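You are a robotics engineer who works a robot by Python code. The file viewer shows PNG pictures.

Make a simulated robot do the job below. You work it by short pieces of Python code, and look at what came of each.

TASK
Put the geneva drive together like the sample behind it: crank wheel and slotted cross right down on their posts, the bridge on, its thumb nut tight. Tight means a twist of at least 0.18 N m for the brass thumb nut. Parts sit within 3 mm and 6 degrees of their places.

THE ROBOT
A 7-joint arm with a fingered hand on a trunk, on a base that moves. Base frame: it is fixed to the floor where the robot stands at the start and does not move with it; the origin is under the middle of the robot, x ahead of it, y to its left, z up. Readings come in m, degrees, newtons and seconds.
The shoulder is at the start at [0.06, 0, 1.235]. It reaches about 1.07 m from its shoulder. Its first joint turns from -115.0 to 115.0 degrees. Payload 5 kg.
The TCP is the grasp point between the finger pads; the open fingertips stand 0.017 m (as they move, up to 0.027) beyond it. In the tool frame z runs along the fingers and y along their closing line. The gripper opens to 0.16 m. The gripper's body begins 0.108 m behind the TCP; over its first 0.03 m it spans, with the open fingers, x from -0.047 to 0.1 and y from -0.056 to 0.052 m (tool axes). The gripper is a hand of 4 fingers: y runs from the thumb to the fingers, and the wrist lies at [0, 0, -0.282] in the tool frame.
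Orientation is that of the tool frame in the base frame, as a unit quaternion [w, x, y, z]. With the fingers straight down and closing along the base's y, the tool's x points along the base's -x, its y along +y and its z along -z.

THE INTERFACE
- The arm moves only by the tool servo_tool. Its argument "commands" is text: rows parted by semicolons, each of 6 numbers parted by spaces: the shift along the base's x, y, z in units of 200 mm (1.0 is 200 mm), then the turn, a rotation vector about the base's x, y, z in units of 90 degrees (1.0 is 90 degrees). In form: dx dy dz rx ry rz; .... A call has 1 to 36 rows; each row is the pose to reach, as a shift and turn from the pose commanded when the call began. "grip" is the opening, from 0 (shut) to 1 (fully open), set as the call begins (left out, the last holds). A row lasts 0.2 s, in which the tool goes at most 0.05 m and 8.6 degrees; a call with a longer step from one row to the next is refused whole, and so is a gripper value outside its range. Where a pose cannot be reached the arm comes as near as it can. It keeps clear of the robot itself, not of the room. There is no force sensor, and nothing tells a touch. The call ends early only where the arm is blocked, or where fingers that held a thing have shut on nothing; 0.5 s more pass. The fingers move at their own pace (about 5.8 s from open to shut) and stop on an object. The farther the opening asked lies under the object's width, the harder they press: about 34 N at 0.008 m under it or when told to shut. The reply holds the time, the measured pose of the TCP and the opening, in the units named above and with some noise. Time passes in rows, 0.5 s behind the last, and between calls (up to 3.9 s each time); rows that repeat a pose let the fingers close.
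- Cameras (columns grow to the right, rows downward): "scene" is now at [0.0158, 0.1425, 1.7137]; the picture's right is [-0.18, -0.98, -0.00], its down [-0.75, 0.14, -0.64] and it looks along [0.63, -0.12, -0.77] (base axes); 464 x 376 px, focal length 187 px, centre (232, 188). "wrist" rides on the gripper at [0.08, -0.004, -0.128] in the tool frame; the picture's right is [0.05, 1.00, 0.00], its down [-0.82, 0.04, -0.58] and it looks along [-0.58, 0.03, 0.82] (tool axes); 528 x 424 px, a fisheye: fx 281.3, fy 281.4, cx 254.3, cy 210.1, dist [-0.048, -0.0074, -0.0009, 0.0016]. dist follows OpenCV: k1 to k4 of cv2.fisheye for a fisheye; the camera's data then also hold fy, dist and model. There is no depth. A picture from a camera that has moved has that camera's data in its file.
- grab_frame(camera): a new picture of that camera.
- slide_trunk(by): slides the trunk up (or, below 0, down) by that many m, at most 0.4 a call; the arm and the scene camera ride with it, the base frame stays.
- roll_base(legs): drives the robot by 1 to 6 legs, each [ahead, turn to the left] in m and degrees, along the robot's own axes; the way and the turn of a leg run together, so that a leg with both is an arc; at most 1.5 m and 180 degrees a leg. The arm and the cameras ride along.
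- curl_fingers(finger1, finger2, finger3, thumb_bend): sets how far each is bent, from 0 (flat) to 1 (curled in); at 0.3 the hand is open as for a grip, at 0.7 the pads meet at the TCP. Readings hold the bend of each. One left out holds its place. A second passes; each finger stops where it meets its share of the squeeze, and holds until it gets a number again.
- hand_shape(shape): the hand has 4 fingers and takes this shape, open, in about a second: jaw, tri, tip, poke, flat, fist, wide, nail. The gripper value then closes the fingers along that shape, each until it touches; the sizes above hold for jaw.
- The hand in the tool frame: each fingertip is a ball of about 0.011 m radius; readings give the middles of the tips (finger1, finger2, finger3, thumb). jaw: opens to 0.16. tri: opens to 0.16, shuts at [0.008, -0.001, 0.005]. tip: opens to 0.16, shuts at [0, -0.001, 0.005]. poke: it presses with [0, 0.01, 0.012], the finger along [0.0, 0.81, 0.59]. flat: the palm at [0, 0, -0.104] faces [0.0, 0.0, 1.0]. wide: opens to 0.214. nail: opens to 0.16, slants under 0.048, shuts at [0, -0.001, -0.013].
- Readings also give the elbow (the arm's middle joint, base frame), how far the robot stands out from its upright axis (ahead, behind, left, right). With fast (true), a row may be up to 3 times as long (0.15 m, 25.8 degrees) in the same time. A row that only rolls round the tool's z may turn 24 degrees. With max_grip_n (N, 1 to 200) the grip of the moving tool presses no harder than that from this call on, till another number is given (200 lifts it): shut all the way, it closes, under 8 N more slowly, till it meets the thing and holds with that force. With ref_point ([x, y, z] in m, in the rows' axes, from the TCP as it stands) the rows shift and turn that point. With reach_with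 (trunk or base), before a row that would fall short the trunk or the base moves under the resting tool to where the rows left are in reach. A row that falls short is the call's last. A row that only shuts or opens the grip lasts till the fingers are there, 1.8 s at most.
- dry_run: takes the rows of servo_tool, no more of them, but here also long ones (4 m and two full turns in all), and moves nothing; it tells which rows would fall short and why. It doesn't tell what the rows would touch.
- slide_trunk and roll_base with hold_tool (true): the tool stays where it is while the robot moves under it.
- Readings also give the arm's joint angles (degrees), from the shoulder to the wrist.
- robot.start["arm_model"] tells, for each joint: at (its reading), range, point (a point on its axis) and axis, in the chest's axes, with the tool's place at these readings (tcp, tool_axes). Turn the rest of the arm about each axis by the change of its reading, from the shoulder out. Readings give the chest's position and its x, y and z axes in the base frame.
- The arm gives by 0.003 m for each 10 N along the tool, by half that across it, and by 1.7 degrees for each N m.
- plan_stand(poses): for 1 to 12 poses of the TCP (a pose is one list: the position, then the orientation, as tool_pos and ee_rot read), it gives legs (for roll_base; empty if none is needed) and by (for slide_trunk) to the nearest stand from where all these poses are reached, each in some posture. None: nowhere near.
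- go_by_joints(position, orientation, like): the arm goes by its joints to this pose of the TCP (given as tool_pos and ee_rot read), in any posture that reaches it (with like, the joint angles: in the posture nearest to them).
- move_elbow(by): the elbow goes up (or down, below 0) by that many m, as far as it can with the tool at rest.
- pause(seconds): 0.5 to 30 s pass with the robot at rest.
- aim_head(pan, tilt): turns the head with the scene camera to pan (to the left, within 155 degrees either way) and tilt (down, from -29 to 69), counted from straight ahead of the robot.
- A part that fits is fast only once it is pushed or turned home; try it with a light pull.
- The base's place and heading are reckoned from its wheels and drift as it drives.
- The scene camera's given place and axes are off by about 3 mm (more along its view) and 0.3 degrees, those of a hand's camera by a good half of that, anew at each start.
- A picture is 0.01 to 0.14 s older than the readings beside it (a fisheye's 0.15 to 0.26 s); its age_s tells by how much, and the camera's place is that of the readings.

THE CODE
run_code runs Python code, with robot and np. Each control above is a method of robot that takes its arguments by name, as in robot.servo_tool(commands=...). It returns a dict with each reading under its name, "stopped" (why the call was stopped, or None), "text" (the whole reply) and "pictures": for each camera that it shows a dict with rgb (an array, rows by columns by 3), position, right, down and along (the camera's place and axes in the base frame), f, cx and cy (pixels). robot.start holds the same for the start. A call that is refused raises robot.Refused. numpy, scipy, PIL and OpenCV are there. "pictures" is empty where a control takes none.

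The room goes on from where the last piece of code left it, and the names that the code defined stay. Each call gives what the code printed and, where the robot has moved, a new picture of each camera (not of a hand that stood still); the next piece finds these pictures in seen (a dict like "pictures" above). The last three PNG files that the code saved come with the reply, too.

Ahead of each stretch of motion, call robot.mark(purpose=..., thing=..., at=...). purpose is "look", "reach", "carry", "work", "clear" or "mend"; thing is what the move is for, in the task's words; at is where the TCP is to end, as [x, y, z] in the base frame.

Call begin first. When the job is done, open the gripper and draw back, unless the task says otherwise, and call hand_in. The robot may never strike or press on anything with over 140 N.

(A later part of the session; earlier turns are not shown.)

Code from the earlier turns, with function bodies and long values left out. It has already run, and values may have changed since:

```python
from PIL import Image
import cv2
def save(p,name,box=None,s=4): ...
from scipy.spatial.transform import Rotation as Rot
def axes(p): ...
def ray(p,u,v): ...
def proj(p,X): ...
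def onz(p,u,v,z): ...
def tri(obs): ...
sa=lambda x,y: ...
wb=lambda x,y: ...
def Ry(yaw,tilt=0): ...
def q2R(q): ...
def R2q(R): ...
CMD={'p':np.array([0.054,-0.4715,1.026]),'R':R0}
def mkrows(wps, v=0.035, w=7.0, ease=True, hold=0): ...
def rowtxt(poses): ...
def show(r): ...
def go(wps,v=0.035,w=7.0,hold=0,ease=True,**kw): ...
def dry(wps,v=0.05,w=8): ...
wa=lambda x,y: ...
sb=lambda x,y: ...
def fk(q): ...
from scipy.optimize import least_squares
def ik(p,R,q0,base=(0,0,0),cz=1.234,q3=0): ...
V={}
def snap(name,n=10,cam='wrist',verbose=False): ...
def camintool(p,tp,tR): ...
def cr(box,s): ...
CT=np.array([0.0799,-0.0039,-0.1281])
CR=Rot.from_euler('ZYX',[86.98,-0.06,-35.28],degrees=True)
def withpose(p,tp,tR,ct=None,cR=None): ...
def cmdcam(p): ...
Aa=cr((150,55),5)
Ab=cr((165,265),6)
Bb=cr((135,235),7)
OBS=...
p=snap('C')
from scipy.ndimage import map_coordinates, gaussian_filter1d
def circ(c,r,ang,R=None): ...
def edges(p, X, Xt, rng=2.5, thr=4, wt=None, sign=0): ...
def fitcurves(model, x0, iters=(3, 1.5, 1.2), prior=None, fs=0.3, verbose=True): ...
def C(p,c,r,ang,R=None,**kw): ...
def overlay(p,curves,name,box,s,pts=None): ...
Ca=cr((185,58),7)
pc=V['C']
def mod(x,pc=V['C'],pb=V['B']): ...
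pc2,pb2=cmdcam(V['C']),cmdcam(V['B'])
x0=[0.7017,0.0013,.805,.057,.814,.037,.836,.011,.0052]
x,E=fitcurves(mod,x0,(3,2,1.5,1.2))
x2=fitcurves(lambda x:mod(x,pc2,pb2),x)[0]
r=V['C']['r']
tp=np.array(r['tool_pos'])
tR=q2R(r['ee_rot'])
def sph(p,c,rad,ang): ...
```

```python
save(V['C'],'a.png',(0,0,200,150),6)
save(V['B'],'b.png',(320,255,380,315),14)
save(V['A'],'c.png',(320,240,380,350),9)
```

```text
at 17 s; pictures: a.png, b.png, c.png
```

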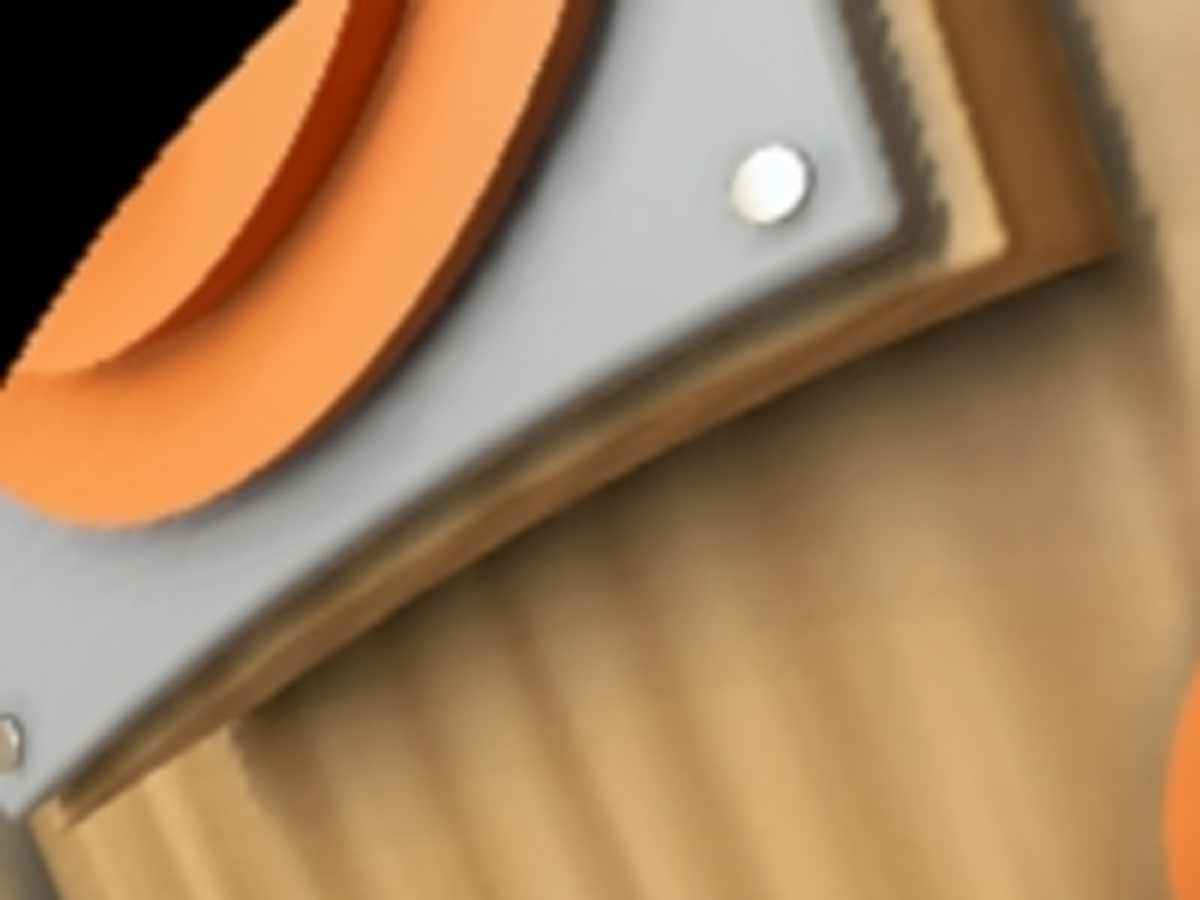

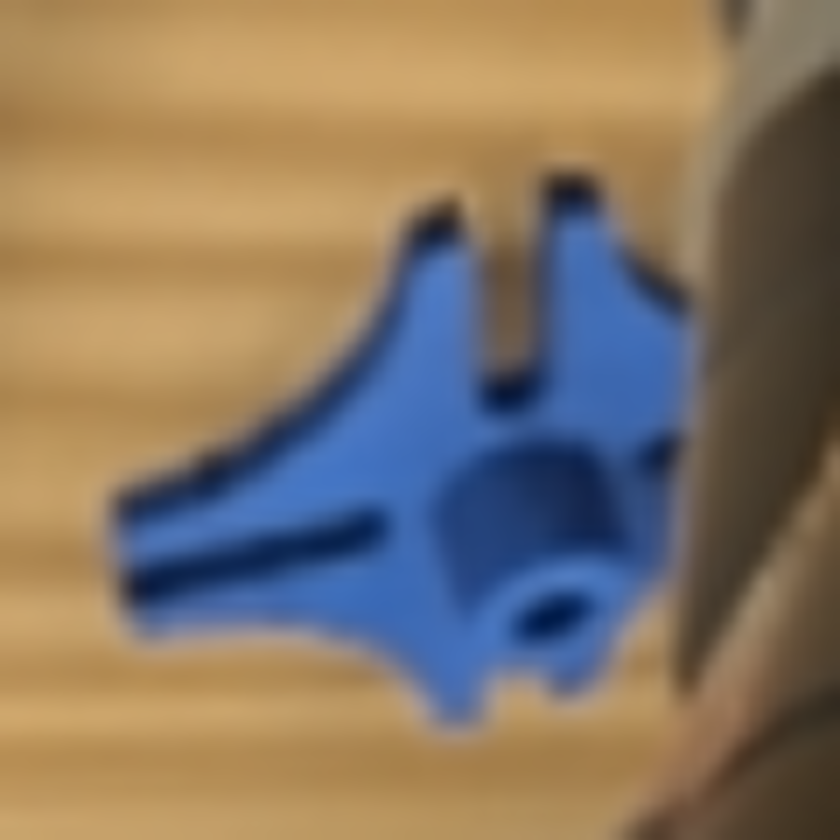

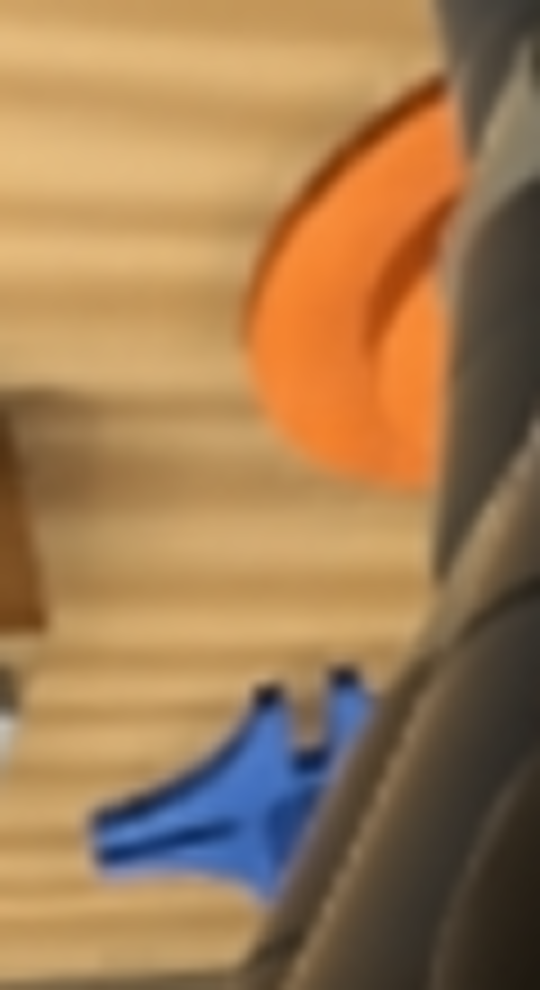

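```python
Cs=cr((0,0),6); Cb=cr((50,150),10); Bx=cr((320,255),14); Ax=cr((320,240),9)
PAR={}; PRI={}
def par(n,v,sig=None,mean=None):
    PAR[n]=np.atleast_1d(np.array(v,float))
    if sig is not None: PRI[n]=(PAR[n].copy() if mean is None else np.array(mean,float),np.array(sig,float))
par('mt',[0,0,0],0.002); par('mr',[0,0,0],np.radians(0.2))
def addview(k,sp=0.0004,sr=0.1):
    p=V[k]; Rm=Rot.from_matrix(axes(p))*CR.inv(); pm=p['position']-Rm.apply(CT)
    p['p0']=(pm+p['cp'])/2; p['R0']=Rot.from_rotvec((Rm*p['cR'].inv()).as_rotvec()/2)*p['cR']
    print(k,'reading-cmd',(pm-p['cp'])*1000,np.degrees((Rm*p['cR'].inv()).as_rotvec()))
    par('v'+k,np.zeros(6),[sp]*3+[np.radians(sr)]*3)
    edges(p,np.array([p['position']+p['along']]),np.array([p['position']+p['along']+.01*p['right']]))
def toolpose(Q,k):
    p=V[k]; d=Q['v'+k]; return p['p0']+d[:3],Rot.from_rotvec(d[3:])*p['R0']
def cam(Q,k):
    if ('_c',k) not in Q: Q[('_c',k)]=withpose(V[k],*toolpose(Q,k),CT+Q['mt'],Rot.from_rotvec(Q['mr'])*CR)
    return Q[('_c',k)]
for k in 'ABC': addview(k)
# plate frame: origin crank post, a toward cross post, b away from the robot
def frame(f,a,b,h):
    c,s=np.cos(f[3]),np.sin(f[3]); return np.array([f[0]+a*c-b*s,f[1]+a*s+b*c,f[2]+h])
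par('pl',[0.4727,-0.1015,0.811,np.radians(-107.8)]); par('sm',[0.753,-0.185,0.863,np.radians(-107)])
par('D',0.07); par('stud',[0.035,0.063]); par('hpost',0.045); par('hstud',0.056); par('hpil',0.039); par('hcX',0.008); par('hcC',0.001)
par('scr',[-0.06,0.124,-0.06,0.07]); par('hscr',0.001,0.0005); par('mar',0.008)
PT={}
for pre,f in(('','pl'),('s','sm')):
    PT[pre+'postX']=lambda Q,f=f:frame(Q[f],Q['D'][0],0,Q['hpost'][0]); PT[pre+'postC']=lambda Q,f=f:frame(Q[f],0,0,Q['hpost'][0])
    PT[pre+'stud']=lambda Q,f=f:frame(Q[f],*Q['stud'],Q['hstud'][0]); PT[pre+'pillar']=lambda Q,f=f:frame(Q[f],*Q['stud'],Q['hpil'][0])
    PT[pre+'collX']=lambda Q,f=f:frame(Q[f],Q['D'][0],0,Q['hcX'][0]); PT[pre+'collC']=lambda Q,f=f:frame(Q[f],0,0,Q['hcC'][0])
    for nm,i,j,si,sj in(('FL',0,2,-1,-1),('FR',1,2,1,-1),('BL',0,3,-1,1),('BR',1,3,1,1)):
        PT[('scr' if pre=='' else 's')+nm]=lambda Q,f=f,i=i,j=j:frame(Q[f],Q['scr'][i],Q['scr'][j],Q['hscr'][0])
        PT[pre+'corn'+nm]=lambda Q,f=f,i=i,j=j,si=si,sj=sj:frame(Q[f],Q['scr'][i]+si*Q['mar'][0],Q['scr'][j]+sj*Q['mar'][0],0)
OBS['scrFR']={'A':Aa(86,128)}; OBS['scrFL']={'A':Aa(1061,191)}
OBS['cornFR']={'A':Aa(47,80)}; OBS['cornFL']={'A':Aa(1106,154)}
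OBS['sFL']['C']=Cs(770,184); OBS['sBL']={'B':Bb(1084,619),'C':Cs(3,743)}
OBS['scornFL']={'B':Bb(1269,143),'C':Cs(901,226),'A':Ab(944,325)}; OBS['scornBL']={'B':Bb(1117,636),'C':Cs(14,822)}; OBS['scornFR']={'B':Bb(20,72),'A':Ab(74,285)}
OBS['spostX']={'B':Bb(389,579)}; OBS['spostC']={'B':Bb(810,608)}; OBS['sstud']={'B':Bb(606,812)}
OBS['xhole']={'B':Bx(553,618),'C':Cb(376,656)}
OBS['xt1']={'B':Bx(440,245),'C':Cb(683,208),'A':Ax(268,706)}; OBS['xt2']={'B':Bx(575,210),'C':Cb(798,336),'A':Ax(346,689)}
OBS['boxtop']={'B':Bb(1292,73),'C':Cs(1007,250),'A':Ab(961,271)}; OBS['boxbot']={'C':Cs(1118,252),'A':Ab(933,123)}
SIG={'spostX':1.2,'spostC':1.2,'boxbot':.7,'boxtop':.5,'collC':.6,'collX':.5}
for n in OBS:
    if 'corn' in n: SIG[n]=.5
def freepts():
    for n,o in OBS.items():
        if n not in PT:
            par('p'+n,tri([(V[k],*uv) for k,uv in o.items()])[0]); PT[n]=lambda Q,n=n:Q['p'+n]
freepts()
CUR={}  # name -> dict(view,fn,kw,E)
def curve(n,k,fn,sig=0.5,**kw): CUR[n]=dict(k=k,fn=fn,kw=kw,sig=sig,E=None)
def CC(c,r,ang,R=None): ang=np.array(ang,float); return circ(c,r,ang,R),circ(c,r,ang+.5,R)
def detect(rng,names=None):
    Q=dict(PAR)
    for n,c in CUR.items():
        if names is None or any(n.startswith(m) for m in names): c['E']=edges(cam(Q,c['k']),*c['fn'](Q),rng,**c['kw'])
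EXTRA={}
def resid(Q,split=False):
    o={}
    for n,ob in OBS.items():
        X=PT[n](Q)
        for k,uv in ob.items(): o[n+':'+k]=(proj(cam(Q,k),X)[0]-uv)/SIG.get(n,.3)
    for n,c in CUR.items():
        if c['E'] is not None:
            e=c['E']; o[n]=((proj(cam(Q,c['k']),c['fn'](Q)[0])-e[0])*e[1]).sum(1)[e[2]]/c['sig']
    for n,(m,s) in PRI.items(): o['pri '+n]=(Q[n]-m)/s
    for n,f in EXTRA.items(): o['x '+n]=np.atleast_1d(f(Q))
    return o if split else np.concatenate(list(o.values()))
SD={}
def solve(names=None,report=1.5):
    names=list(PAR) if names is None else names
    idx=np.cumsum([0]+[len(PAR[n]) for n in names])
    def un(x): Q=dict(PAR); Q.update({n:x[idx[i]:idx[i+1]] for i,n in enumerate(names)}); return Q
    s=least_squares(lambda x:resid(un(x)),np.concatenate([PAR[n] for n in names]),x_scale='jac',loss='soft_l1',f_scale=2.,max_nfev=15,ftol=1e-4)
    for i,n in enumerate(names): PAR[n]=s.x[idx[i]:idx[i+1]].copy()
    H=s.jac.T@s.jac; sd=np.sqrt(np.diag(np.linalg.inv(H+1e-3*np.eye(len(H)))))
    for i,n in enumerate(names): SD[n]=sd[idx[i]:idx[i+1]]
    if report: print('cost',round(s.cost,1),len(s.fun),{n:round(float(np.sqrt(np.mean(v**2))),1) for n,v in resid(dict(PAR),True).items() if len(v) and np.sqrt(np.mean(v**2))>report})
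def pr(*ns):
    for n in ns: print(n,np.round(PAR[n]*1000,2),'+-',np.round(SD[n]*1000,2))
import time; t=time.time(); solve(); print(time.time()-t)
pr(*PAR)
```

```text
A reading-cmd [-0.2382 -0.5613  2.0097] [ 0.0497 -0.167   0.1168]
B reading-cmd [0.3214 0.4963 0.7639] [-0.0172  0.031   0.1224]
C reading-cmd [-0.0032 -1.5327  1.0448] [ 0.0802  0.3375 -0.269 ]
cost 29.3 141 {'postX:B': 1.6, 'pri hscr': 3.2}
1.5028154850006104
mt [3.27 1.27 0.02] +- [0.9  1.12 2.  ]
mr [0.63 0.24 0.66] +- [1.88 1.97 2.94]
vA [ 0.08 -0.23  0.   -3.19  1.34 -1.33] +- [0.39 0.36 0.34 1.85 1.53 1.3 ]
vB [-0.07  0.34  0.21  1.21 -1.32  1.11] +- [0.37 0.37 0.34 1.56 1.54 1.26]
vC [-0.01 -0.1  -0.21  0.39  0.84 -0.06] +- [0.4  0.4  0.39 1.7  1.76 1.47]
pl [  469.54   -99.51   810.77 -1874.23] +- [0.77 0.97 2.35 3.27]
sm [  753.34  -188.67   860.84 -1875.41] +- [1.47 1.5  2.26 3.36]
D [69.93] +- [0.4]
stud [35.08 63.12] +- [0.27 0.41]
hpost [46.08] +- [0.8]
hstud [55.87] +- [0.68]
hpil [38.3] +- [0.84]
hcX [8.85] +- [1.37]
hcC [0.8] +- [1.7]
scr [-59.23 124.44 -57.87  71.21] +- [0.4  0.6  0.41 0.47]
hscr [2.6] +- [0.3]
mar [9.06] +- [0.14]
pspin [ 736.9  -234.92  881.89] +- [3.05 1.99 2.88]
pxhole [863.01 -40.39 829.5 ] +- [3.9  1.4  3.67]
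pxt1 [818.54 -49.46 807.18] +- [2.08 1.19 2.74]
pxt2 [817.97 -33.8  807.52] +- [2.12 1.18 2.78]
pboxtop [706.69 -97.21 849.15] +- [1.22 1.11 2.39]
pboxbot [707.86 -96.61 801.67] +- [1.33 1.18 2.9 ]
at 17 s; pictures: none, as the robot has not moved
```

```python
PRI['hscr']=(np.array([0.002]),np.array(0.001))
par('ck',[0.7000,0.0013,0.8048]); par('ckd',[0.0571,0.0094,0.0372,0.0277,0.0111,0.0052]); par('pin',[np.radians(53),0.0495,0.0105],[1,0.0003,0.005])
def ck(Q,i):
    c=Q['ck']; d=Q['ckd']
    return [(c,d[0]),(c+[0,0,d[1]],d[2]),(c+[0,0,d[3]],d[4]),(c+[0,0,d[3]],d[5]),(c+[0,0,d[1]],d[4])][i]
curve('ck0C','C',lambda Q:CC(*ck(Q,0),np.r_[np.arange(110,190,6),np.arange(290,350,6),np.arange(10,40,6),np.arange(62,72,5)]))
curve('ck1C','C',lambda Q:CC(*ck(Q,1),np.arange(115,355,10)))
curve('ck2C','C',lambda Q:CC(*ck(Q,2),np.arange(60,300,20)))
curve('ck3C','C',lambda Q:CC(*ck(Q,3),np.arange(0,360,30)))
curve('ck4C','C',lambda Q:CC(*ck(Q,4),np.arange(200,310,20)))
curve('ck0B','B',lambda Q:CC(*ck(Q,0),np.arange(305,360,6)))
curve('ck0Bb','B',lambda Q:CC(*ck(Q,0),np.arange(180,275,8)),wt=[1,0,0],sign=1)
curve('ck1B','B',lambda Q:CC(*ck(Q,1),np.arange(185,280,8)),wt=[1,0,0],sign=1)
PT['ckpin']=lambda Q:Q['ck']+[Q['pin'][1]*np.cos(Q['pin'][0]),Q['pin'][1]*np.sin(Q['pin'][0]),Q['pin'][2]]
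OBS['ckpin']={'C':Ca(547,1021)}
for rng in(2.5,1.5): detect(rng); solve()
pr('mt','mr','pl','ck','ckd','pin'); print(np.degrees(PAR['pin'][0]))
def ov(k,name,box,s,pre='',extra=[]):
    Q=dict(PAR); cs=[c for n,c in CUR.items() if c['k']==k and n.startswith(pre)]
    pts=[c['E'][0][c['E'][2]] for c in cs if c['E'] is not None]
    overlay(cam(Q,k),[c['fn'](Q)[0] for c in cs]+extra,name,box,s,np.concatenate(pts) if pts else None)
ov('B','b.png',(335,150,415,245),8)
d=PAR['pspin']-PAR['sm'][:3]; print(Rot.from_euler('z',-PAR['sm'][3]).apply(d))
```

```text
cost 33.6 260 {'postX:B': 1.6}
cost 33.5 260 {'postX:B': 1.6}
mt [2.86 0.71 0.02] +- [0.87 1.08 2.  ]
mr [-0.64  1.28  0.87] +- [1.74 1.85 2.94]
pl [  469.65   -99.89   809.9  -1874.08] +- [0.77 0.94 2.32 3.26]
ck [700.28   1.3  805.59] +- [1.03 0.8  2.37]
ckd [56.7  10.   36.81 27.87 10.97  5.15] +- [0.36 0.32 0.25 0.4  0.12 0.11]
pin [925.7   49.5   10.33] +- [6.17 0.3  0.83]
53.03849663338942
[ 0.0491 -0.0019  0.0213]
at 17 s; pictures: b.png
```

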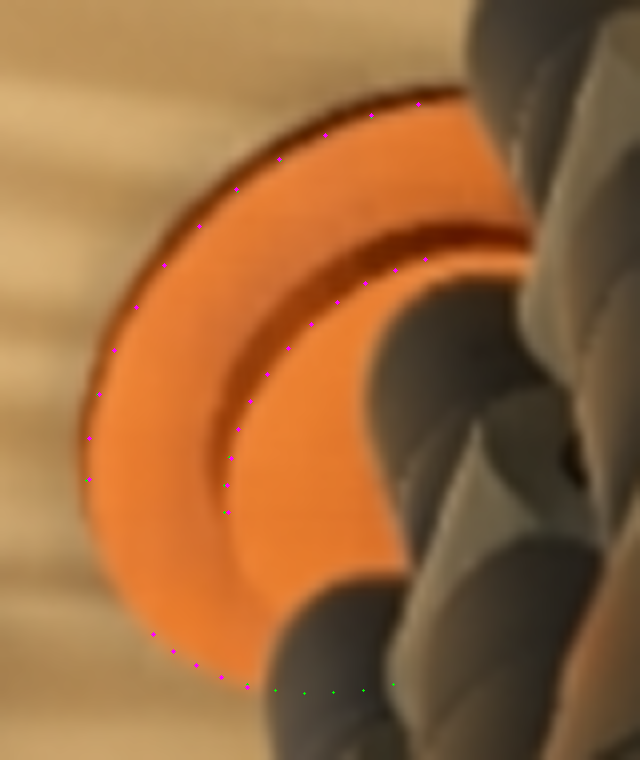

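```python
g=np.r_[PAR['ck'][:2],0.8335]+Ry(55).apply([0,0.001,0])
robot.mark(purpose='reach',thing='crank wheel',at=g.tolist())
r=go([(g+[0,0,0.02],Ry(55)),(g,Ry(55))],v=0.015)
p=snap('D'); p['r']=r; addview('D')
curve('ck0D','D',lambda Q:CC(*ck(Q,0),np.r_[np.arange(165,200,6),np.arange(275,305,6),np.arange(10,45,6),np.arange(62,100,6)]))
curve('ck1D','D',lambda Q:CC(*ck(Q,1),np.arange(175,300,10)),wt=[1,0,0],sign=1)
curve('ck2D','D',lambda Q:CC(*ck(Q,2),np.arange(160,320,20)))
curve('ck3D','D',lambda Q:CC(*ck(Q,3),np.arange(0,360,30)))
detect(3,['ck0D','ck1D','ck2D','ck3D'])
ov('D','a.png',(150,100,370,290),5)
```

```text
t 17.8 stopped None pos [0.6999, 0.0031, 0.834] ypr [54.67 -0.    0.26] err mm [0.4 1.2 0.5] w 0.0458
  tips [[0.0301, 0.1239, -0.0134], [0.0001, 0.0319, 0.0055], [-0.03, 0.1254, -0.0144], [0.0008, -0.0347, 0.0042]] bend [0.02, 0.59, 0.02, 0.58]
  q [4.8, 70.6, 40.0, 97.1, -80.4, 47.3, -104.0] elbow [0.5099, -0.1918, 1.4039] chest [0.1034, -0.0369, 1.3052]
D reading-cmd [ 0.0672 -0.4655  0.8753] [ 0.1271  0.2353 -0.3561]
at 18 s; pictures: scene, wrist, a.png
```

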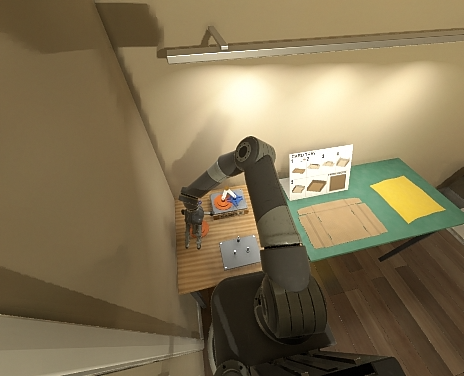

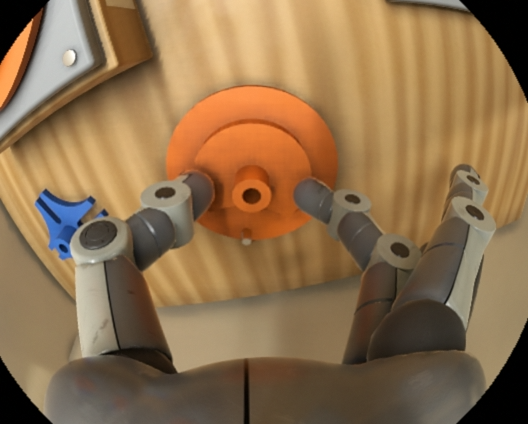

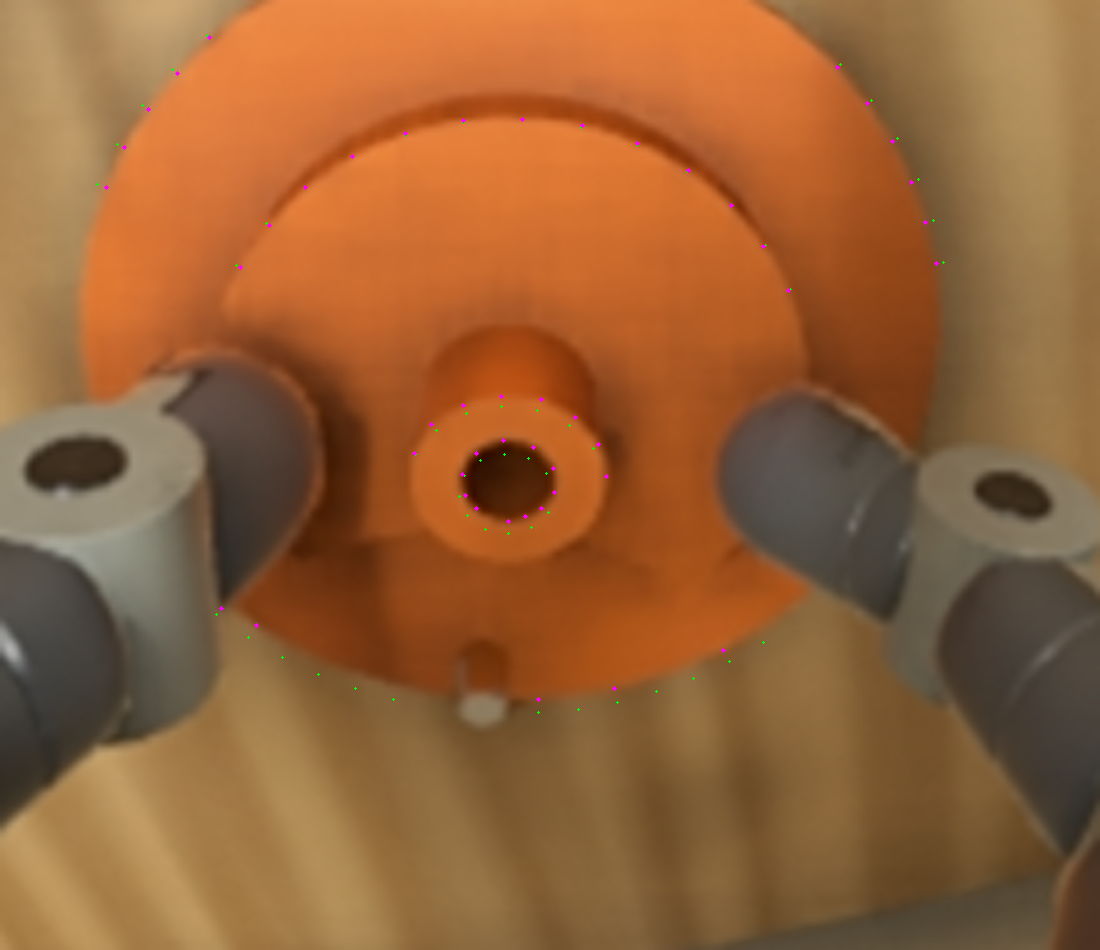

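```python
p2=snap('D2'); print(V['D']['age_s'],p2['age_s'],V['D']['position'],p2['position'])
print(np.abs(p2['rgb']-V['D']['rgb']).mean(), np.abs(p2['rgb']-V['D']['rgb']).max())
rr=robot.grab_frame(camera='wrist'); print({k:v for k,v in rr.items() if k!='pictures'})
save(np.clip(128+3*(V['D']['rgb']-V['C']['rgb']),0,255),'a.png',(40,140,528,424),2.5)
```

```text
0.212 0.212 [ 0.657  -0.0663  0.9625] [ 0.657  -0.0663  0.9625]
0.35590217 4.5
{'stopped': None, 'text': 'taken', 'taken': ''}
at 18 s; pictures: a.png
```

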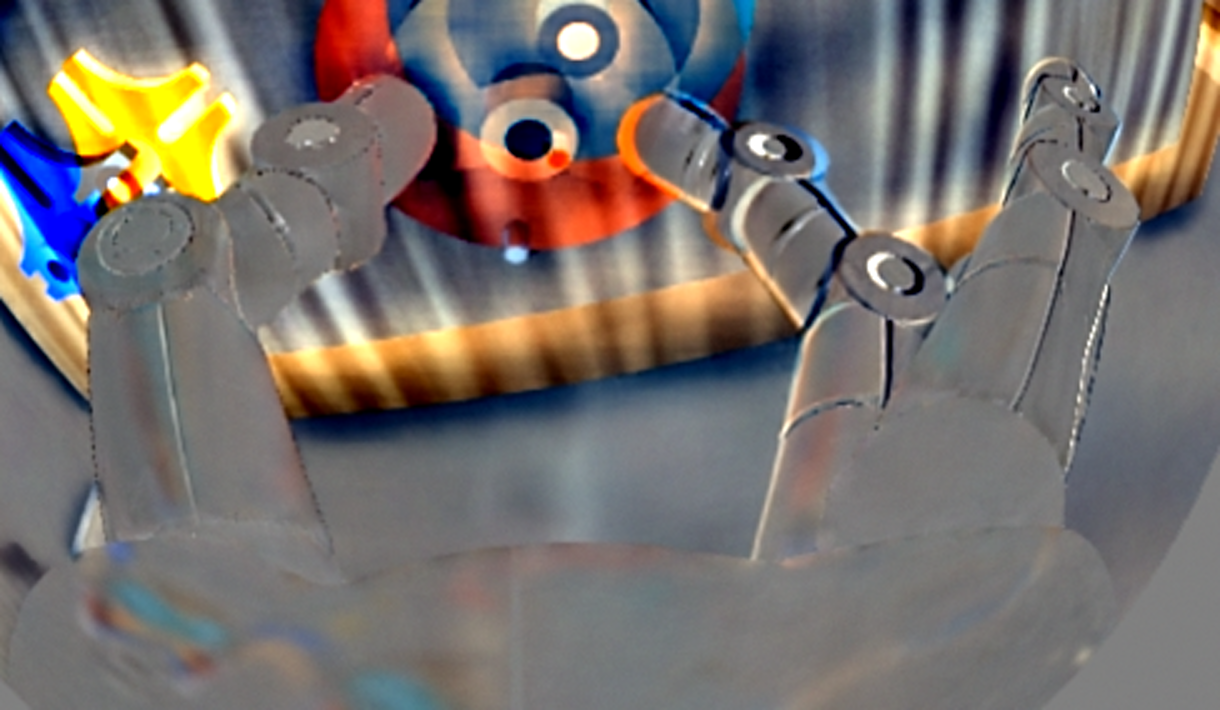

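```python
def look(k,n=8):
    r=robot.pause(seconds=0.5); show(r); p=snap(k,n); p['r']=r; addview(k); return p
Dold=V['D']
p=look('D')
print(np.abs(p['rgb']-Dold['rgb']).mean())
detect(3,['ck0D','ck1D','ck2D','ck3D'])
ov('D','a.png',(150,100,370,290),5)
save(p,'b.png',(0,0,200,150),6)
```

```text
t 18.3 stopped None pos [0.7, 0.0029, 0.8341] ypr [54.67 -0.    0.26] err mm [0.5 1.  0.6] w 0.0457
  tips [[0.0301, 0.1239, -0.0134], [0.0001, 0.0319, 0.0055], [-0.03, 0.1254, -0.0144], [0.0008, -0.0347, 0.0042]] bend [0.02, 0.59, 0.02, 0.58]
  q [4.8, 70.6, 40.0, 97.2, -80.5, 47.3, -103.9] elbow [0.5099, -0.1918, 1.4039] chest [0.1034, -0.0369, 1.3052]
D reading-cmd [ 0.1688 -0.7059  0.8406] [ 0.1588  0.1976 -0.3705]
5.023238
at 18 s; pictures: scene, wrist, a.png, b.png
```

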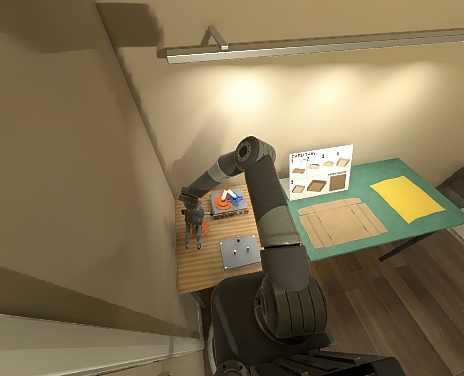

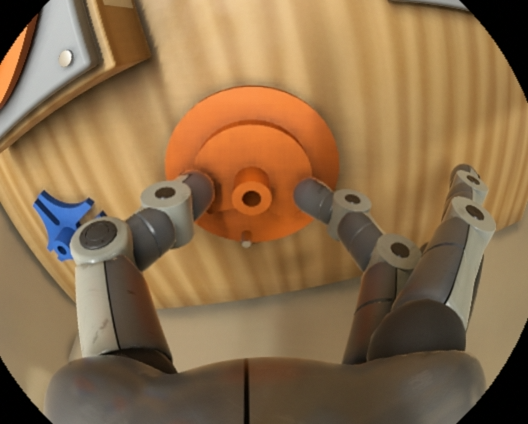

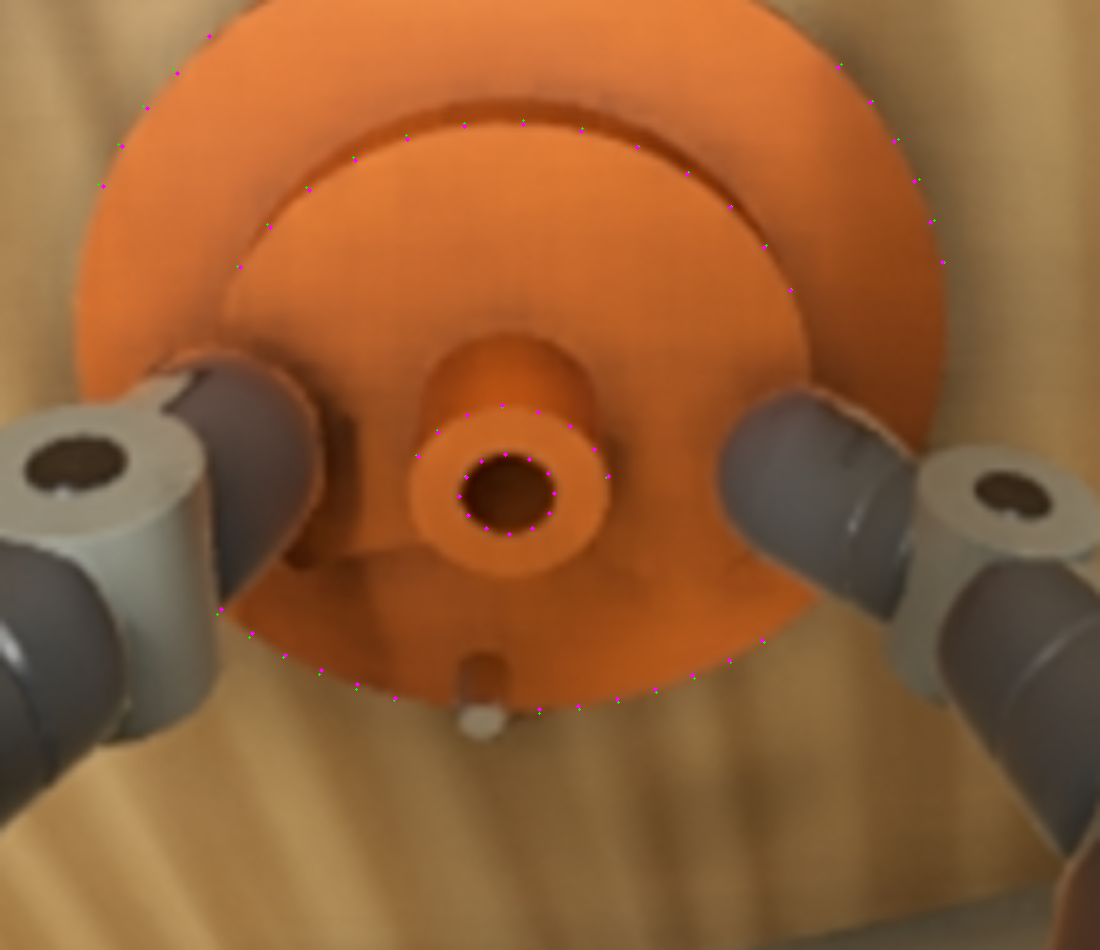

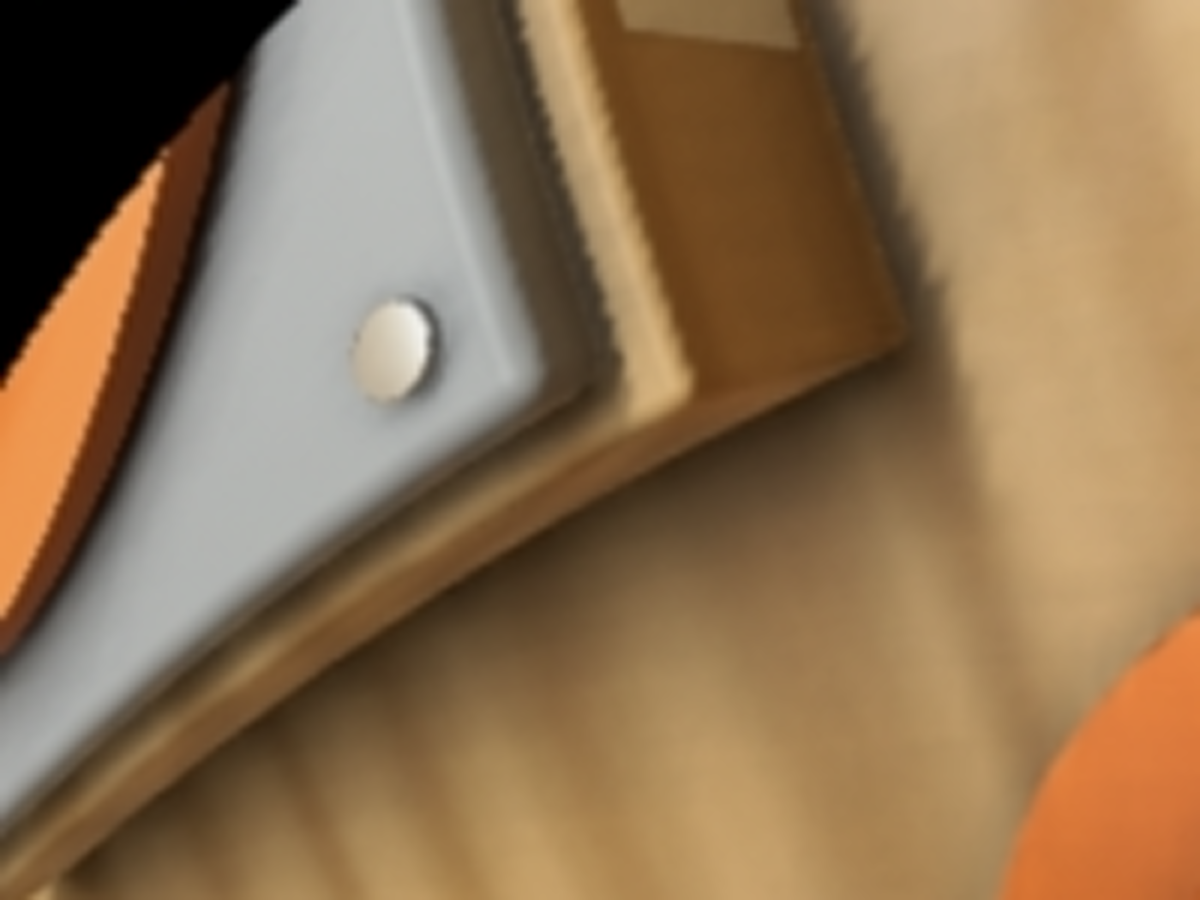

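```python
# earlier views lagged: shift their priors back along the way and loosen them
def lagview(k,dp,dyaw,sp,sr):
    PRI['v'+k]=(np.r_[dp,0,0,np.radians(dyaw)],np.r_[sp,np.radians(sr)]); PAR['v'+k]=PRI['v'+k][0].copy()
lagview('A',[0,0,0],0,[.001,.0015,.0007],[.3,.3,.3])
lagview('B',[-0.0045,0,-0.0004],0,[.002,.0007,.0007],[.25,.25,.25])
lagview('C',[-0.0017,-0.0015,0.0035],-1,[.001,.001,.002],[.25,.25,.6])
OBS['sFL']['D']=Cs(393,351); OBS['scornFL']['D']=Cs(547,381); OBS['boxtop']['D']=Cs(696,390); OBS['boxbot']['D']=Cs(906,341)
Da=cr((150,100),5); OBS['ckpin']['D']=Da(483,720)
CUR['ck0B']['fn']=lambda Q:CC(*ck(Q,0),np.arange(300,332,4))
PARb={k:v.copy() for k,v in PAR.items()}
for k in 'ABC': PAR['v'+k]*=0
detect(2.5,['ck0B'])
solve(); detect(1.5); solve()
pr('mt','mr','vA','vB','vC','vD','pl','D','ck','ckd','pin'); print(np.degrees(PAR['pin'][0]))
tp,tR=toolpose(PAR,'D'); print('hub top in tool',tR.inv().apply(ck(PAR,2)[0]-tp))
```

```text
cost 46.1 336 {'postX:B': 1.6, 'scornFL:D': 1.5, 'scornBL:B': 1.6, 'pri vC': 1.7}
cost 45.6 336 {'postX:B': 1.6, 'scornFL:D': 1.6, 'scornBL:B': 1.6, 'pri vC': 1.7}
mt [ 2.94  0.58 -0.03] +- [1.05 1.47 2.  ]
mr [-0.1   0.17 -0.62] +- [2.02 2.23 3.35]
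vA [-0.82 -0.34 -0.31 -5.73  5.2  -0.31] +- [1.04 0.79 0.54 2.64 2.8  2.44]
vB [-0.49  0.34 -0.48  0.09  0.05  2.56] +- [1.1  0.65 0.52 2.5  2.63 2.38]
vC [ 0.38  0.31 -0.85  1.28  5.52 -0.72] +- [0.47 0.46 0.46 2.69 2.82 2.33]
vD [-0.23 -0.32  0.25  0.61 -0.53 -0.62] +- [0.41 0.43 0.41 1.61 1.63 1.65]
pl [  469.    -100.25   808.02 -1871.28] +- [1.   1.34 2.48 4.14]
D [70.31] +- [0.52]
ck [700.88   2.34 803.18] +- [1.47 1.17 2.42]
ckd [57.16 10.11 37.13 28.17 11.07  5.21] +- [0.43 0.29 0.29 0.33 0.11 0.08]
pin [927.18  49.53  10.87] +- [5.09 0.29 0.69]
53.123533001093996
hub top in tool [-0.0018 -0.0006  0.0028]
at 18 s; pictures: none, as the robot has not moved
```

```python
lagview('B',[-0.001,0,0],0,[.003,.0007,.0007],[.2,.2,.2])
lagview('C',[0,0,0],0,[.0015,.0015,.003],[.2,.2,.6])
solve()
pr('mt','mr','vA','vB','vC','vD','pl','D','ck','ckd','pin','scr','stud'); 
tp,tR=toolpose(PAR,'D'); print('hub top in tool',tR.inv().apply(ck(PAR,2)[0]-tp))
Q=dict(PAR); pD=cam(Q,'D'); r=V['D']['r']
overlay(pD,[sph(pD,tp+tR.apply(r['fingertips'][i]),0.011,np.arange(0,360,5)) for i in(1,3)],'c.png',(150,150,350,240),6)
```

```text
cost 37.7 336 {'postX:B': 1.6, 'scornFL:D': 1.6, 'scornBL:B': 1.5}
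mt [ 3.19 -0.29 -0.01] +- [1.04 1.44 2.  ]
mr [-0.23  0.62 -0.85] +- [1.93 2.15 3.37]
vA [-0.39 -0.39 -0.16 -6.1   4.55 -0.  ] +- [0.96 0.79 0.53 2.55 2.65 2.32]
vB [ 0.42  0.33 -0.2  -0.23 -0.01  2.81] +- [1.05 0.65 0.51 2.28 2.39 2.24]
vC [ 0.65  0.58 -0.93  0.82  5.16 -0.12] +- [0.44 0.43 0.45 2.43 2.67 2.23]
vD [-0.01 -0.12  0.14  0.56 -0.56 -0.43] +- [0.38 0.39 0.39 1.59 1.63 1.61]
pl [  469.25  -100.95   807.28 -1870.73] +- [0.97 1.31 2.46 4.09]
D [70.57] +- [0.51]
ck [701.7    1.96 802.61] +- [1.44 1.14 2.4 ]
ckd [57.28 10.15 37.2  28.28 11.09  5.22] +- [0.43 0.29 0.29 0.32 0.11 0.08]
pin [927.64  49.53  11.03] +- [5.09 0.29 0.69]
scr [-59.8  125.87 -58.36  71.86] +- [0.43 0.76 0.49 0.54]
stud [35.42 63.72] +- [0.31 0.5 ]
hub top in tool [-0.0017 -0.0015  0.0032]
at 18 s; pictures: c.png
```

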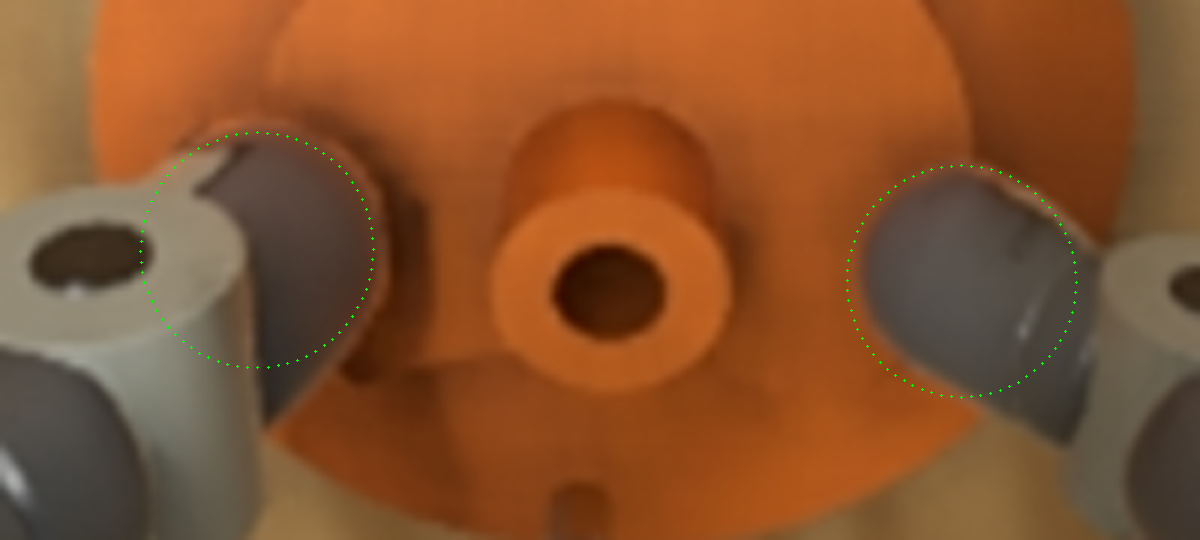

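```python
g=CMD['p']+Ry(55).apply([-0.001,0,0.002])
robot.mark(purpose='reach',thing='crank wheel',at=g.tolist())
r=go([(g,Ry(55))],hold=5,grip=0,max_grip_n=18)
p=look('E')
save(p,'a.png',(150,70,370,270),5)
```

```text
t 20.0 stopped None pos [0.6988, 0.0035, 0.8338] ypr [55.18 -0.01  0.51] err mm [-1.2  0.8  2.3] w 0.0306
  tips [[0.0301, 0.1239, -0.0134], [0.0005, 0.0187, 0.0062], [-0.03, 0.1254, -0.0144], [0.0008, -0.0347, 0.0042]] bend [0.02, 0.66, 0.02, 0.59]
  q [4.8, 70.7, 40.1, 97.0, -80.2, 47.5, -104.7] elbow [0.5094, -0.1907, 1.4009] chest [0.1028, -0.0361, 1.3047]
t 20.5 stopped None pos [0.6997, 0.0043, 0.8336] ypr [55.13 -0.1  -0.05] err mm [-0.3  1.6  2.1] w 0.0264
  tips [[0.0299, 0.121, -0.0119], [0.0006, 0.0136, 0.0059], [-0.0297, 0.1203, -0.0121], [-0.0005, -0.0328, 0.003]] bend [0.05, 0.68, 0.05, 0.59]
  q [4.6, 70.6, 39.9, 97.1, -80.6, 47.2, -104.1] elbow [0.511, -0.1886, 1.4052] chest [0.1031, -0.0361, 1.3046]
E reading-cmd [-0.4587 -0.1649  3.5545] [0.048  0.0031 0.043 ]
at 20 s; pictures: scene, wrist, a.png
```

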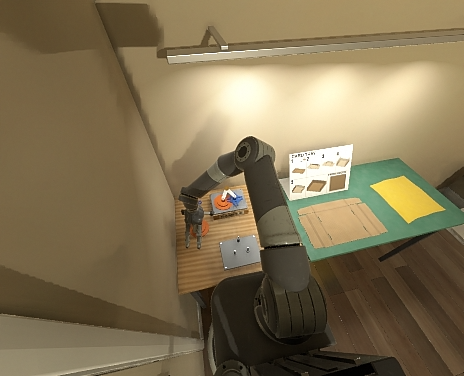

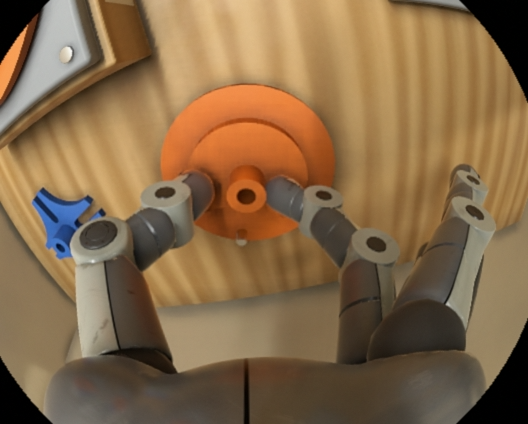

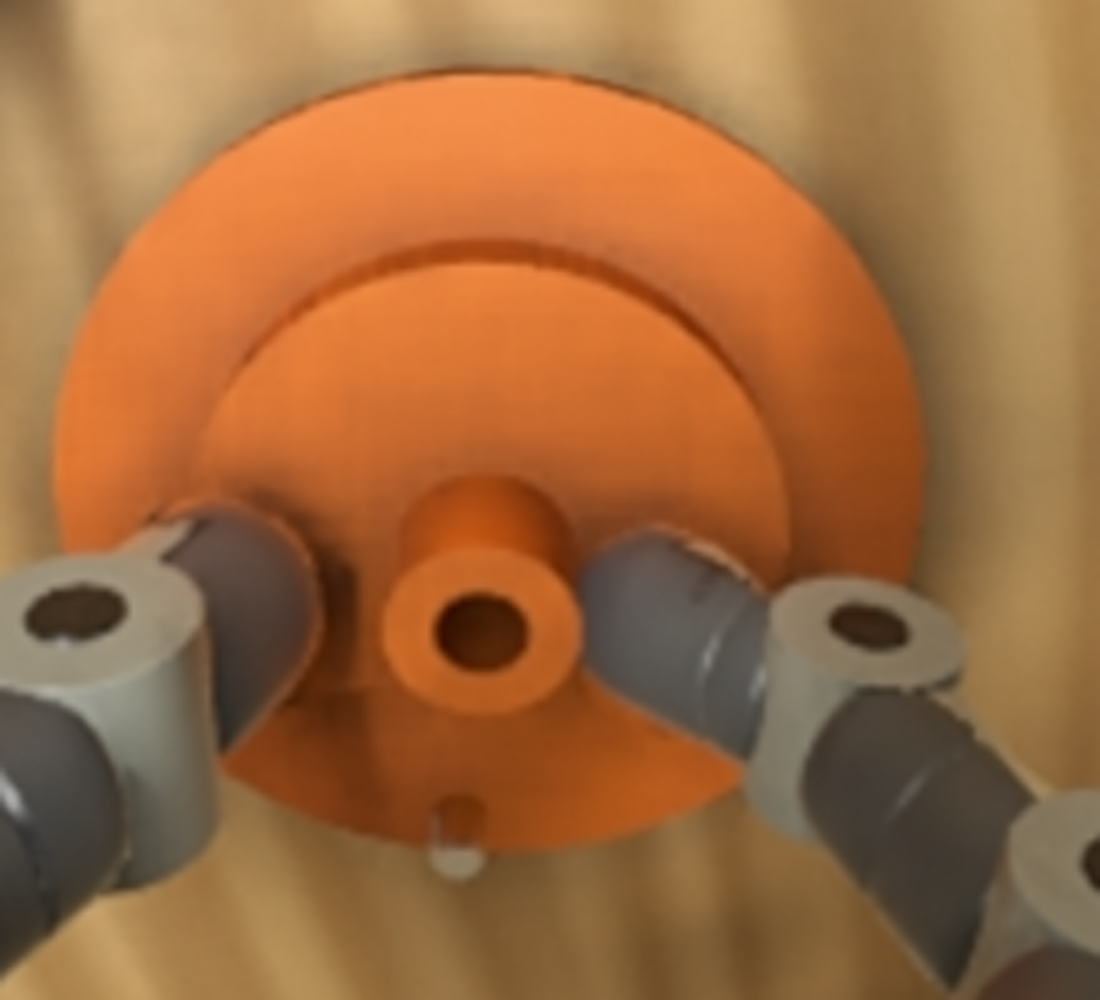

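```python
g=CMD['p']+[0,0,0.0035]
robot.mark(purpose='mend',thing='crank wheel',at=g.tolist())
r=go([(g,Ry(55))],hold=4,grip=0,max_grip_n=18)
p=look('E')
save(p,'a.png',(150,70,370,270),5)
```

```text
t 22.0 stopped None pos [0.6998, 0.0044, 0.8341] ypr [55.03  0.05  0.15] err mm [-0.2  1.7 -0.9] w 0.0187
  tips [[0.0299, 0.0992, 0.0022], [-0.0006, 0.011, 0.0059], [-0.0305, 0.0984, 0.0017], [-0.0002, -0.0276, 0.0033]] bend [0.24, 0.7, 0.24, 0.62]
  q [4.7, 70.6, 39.9, 97.1, -80.4, 47.3, -104.3] elbow [0.511, -0.1886, 1.4052] chest [0.1032, -0.0356, 1.3054]
t 22.5 stopped None pos [0.6998, 0.0044, 0.834] ypr [55.03  0.05  0.15] err mm [-0.2  1.7 -1. ] w 0.0187
  tips [[0.0303, 0.0962, 0.0043], [-0.0006, 0.011, 0.0059], [-0.0294, 0.0959, 0.0046], [-0.0002, -0.0276, 0.0033]] bend [0.26, 0.7, 0.26, 0.62]
  q [4.7, 70.6, 39.9, 97.1, -80.4, 47.3, -104.3] elbow [0.511, -0.1886, 1.4052] chest [0.1032, -0.0356, 1.3054]
E reading-cmd [-0.816   0.0222  0.184 ] [0.0563 0.2475 0.1364]
at 22 s; pictures: scene, wrist, a.png
```

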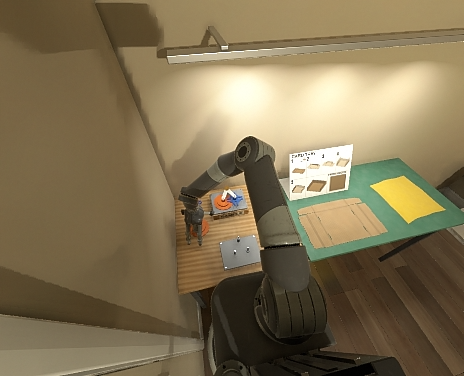

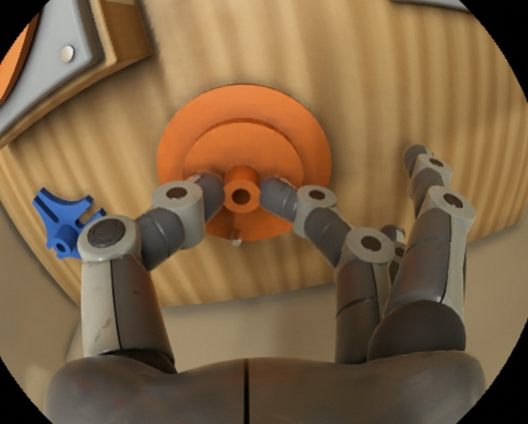

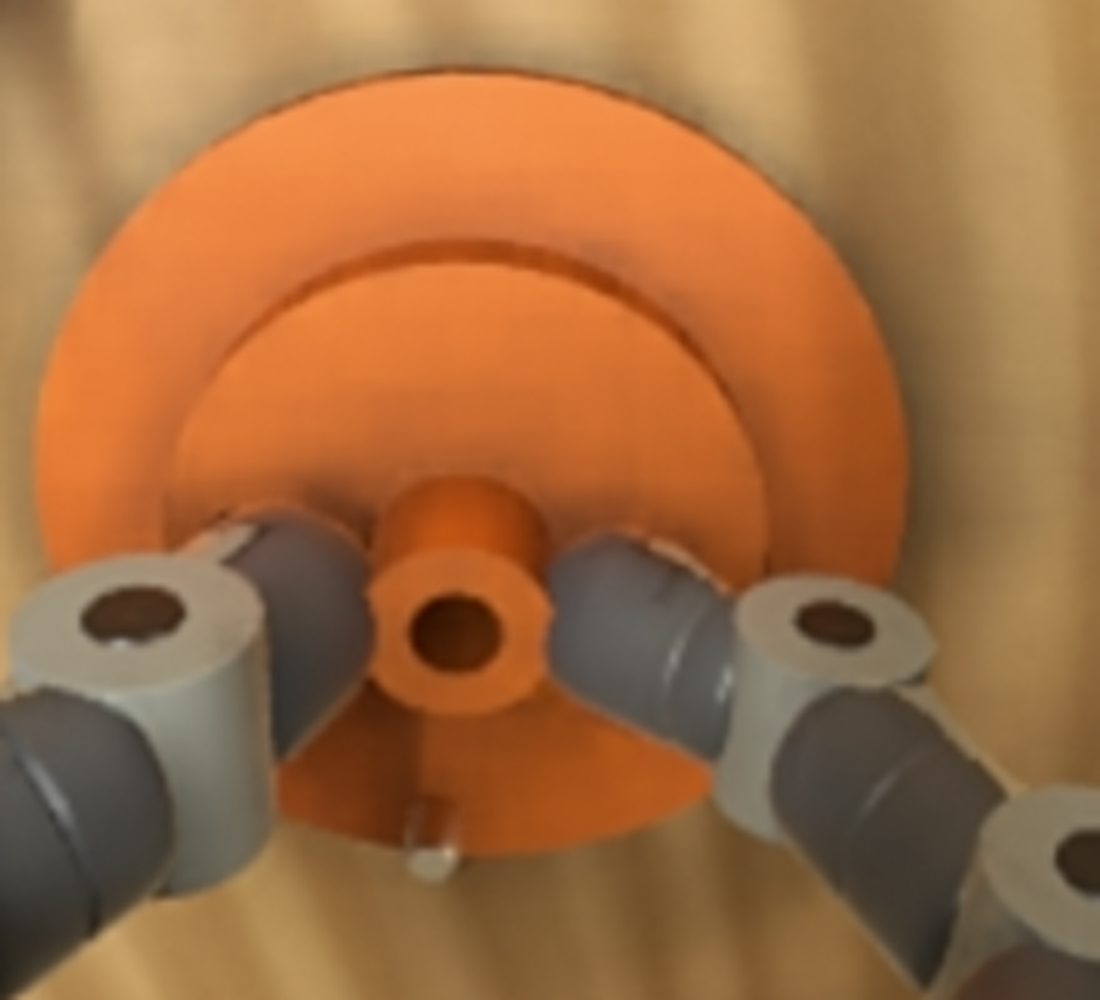

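```python
YP=55-(53.1+107.3)
g=CMD['p'].copy()
t=np.array([0.505,-0.012,0.905])
robot.mark(purpose='carry',thing='crank wheel',at=t.tolist())
r=go([(g+[0,0,0.012],Ry(55)),(g+[-0.005,0,0.045],Ry(50)),(g+[-0.04,0,0.07],Ry(25)),([0.6,0,0.905],Ry(-35)),(t,Ry(YP))],v=0.016,w=7.5)
p=look('F')
save(p,'a.png',(130,60,390,320),4.5)
```

```text
t 27.9 stopped None pos [0.5063, -0.012, 0.9047] ypr [-105.27    0.18    0.14] err mm [ 1.3  0.  -0.3] w 0.0186
  tips [[0.0303, 0.0962, 0.0043], [-0.0006, 0.011, 0.0059], [-0.0294, 0.0959, 0.0046], [-0.0002, -0.0276, 0.0033]] bend [0.26, 0.7, 0.26, 0.62]
  q [-9.5, 41.7, 18.0, 135.7, -75.9, 14.4, 86.9] elbow [0.4443, -0.0952, 1.5687] chest [0.1034, -0.0357, 1.3051]
t 28.4 stopped None pos [0.5062, -0.0122, 0.9049] ypr [-105.21    0.09    0.07] err mm [ 1.2 -0.2 -0.1] w 0.0186
  tips [[0.0303, 0.0962, 0.0043], [-0.0006, 0.011, 0.0059], [-0.0294, 0.0959, 0.0046], [-0.0002, -0.0276, 0.0033]] bend [0.26, 0.7, 0.26, 0.62]
  q [-9.5, 41.7, 18.1, 135.7, -75.9, 14.5, 86.7] elbow [0.4439, -0.0964, 1.5678] chest [0.1031, -0.0356, 1.3051]
F reading-cmd [-0.2222  0.7907  0.3668] [ 0.0369 -0.2777  0.084 ]
at 28 s; pictures: scene, wrist, a.png
```

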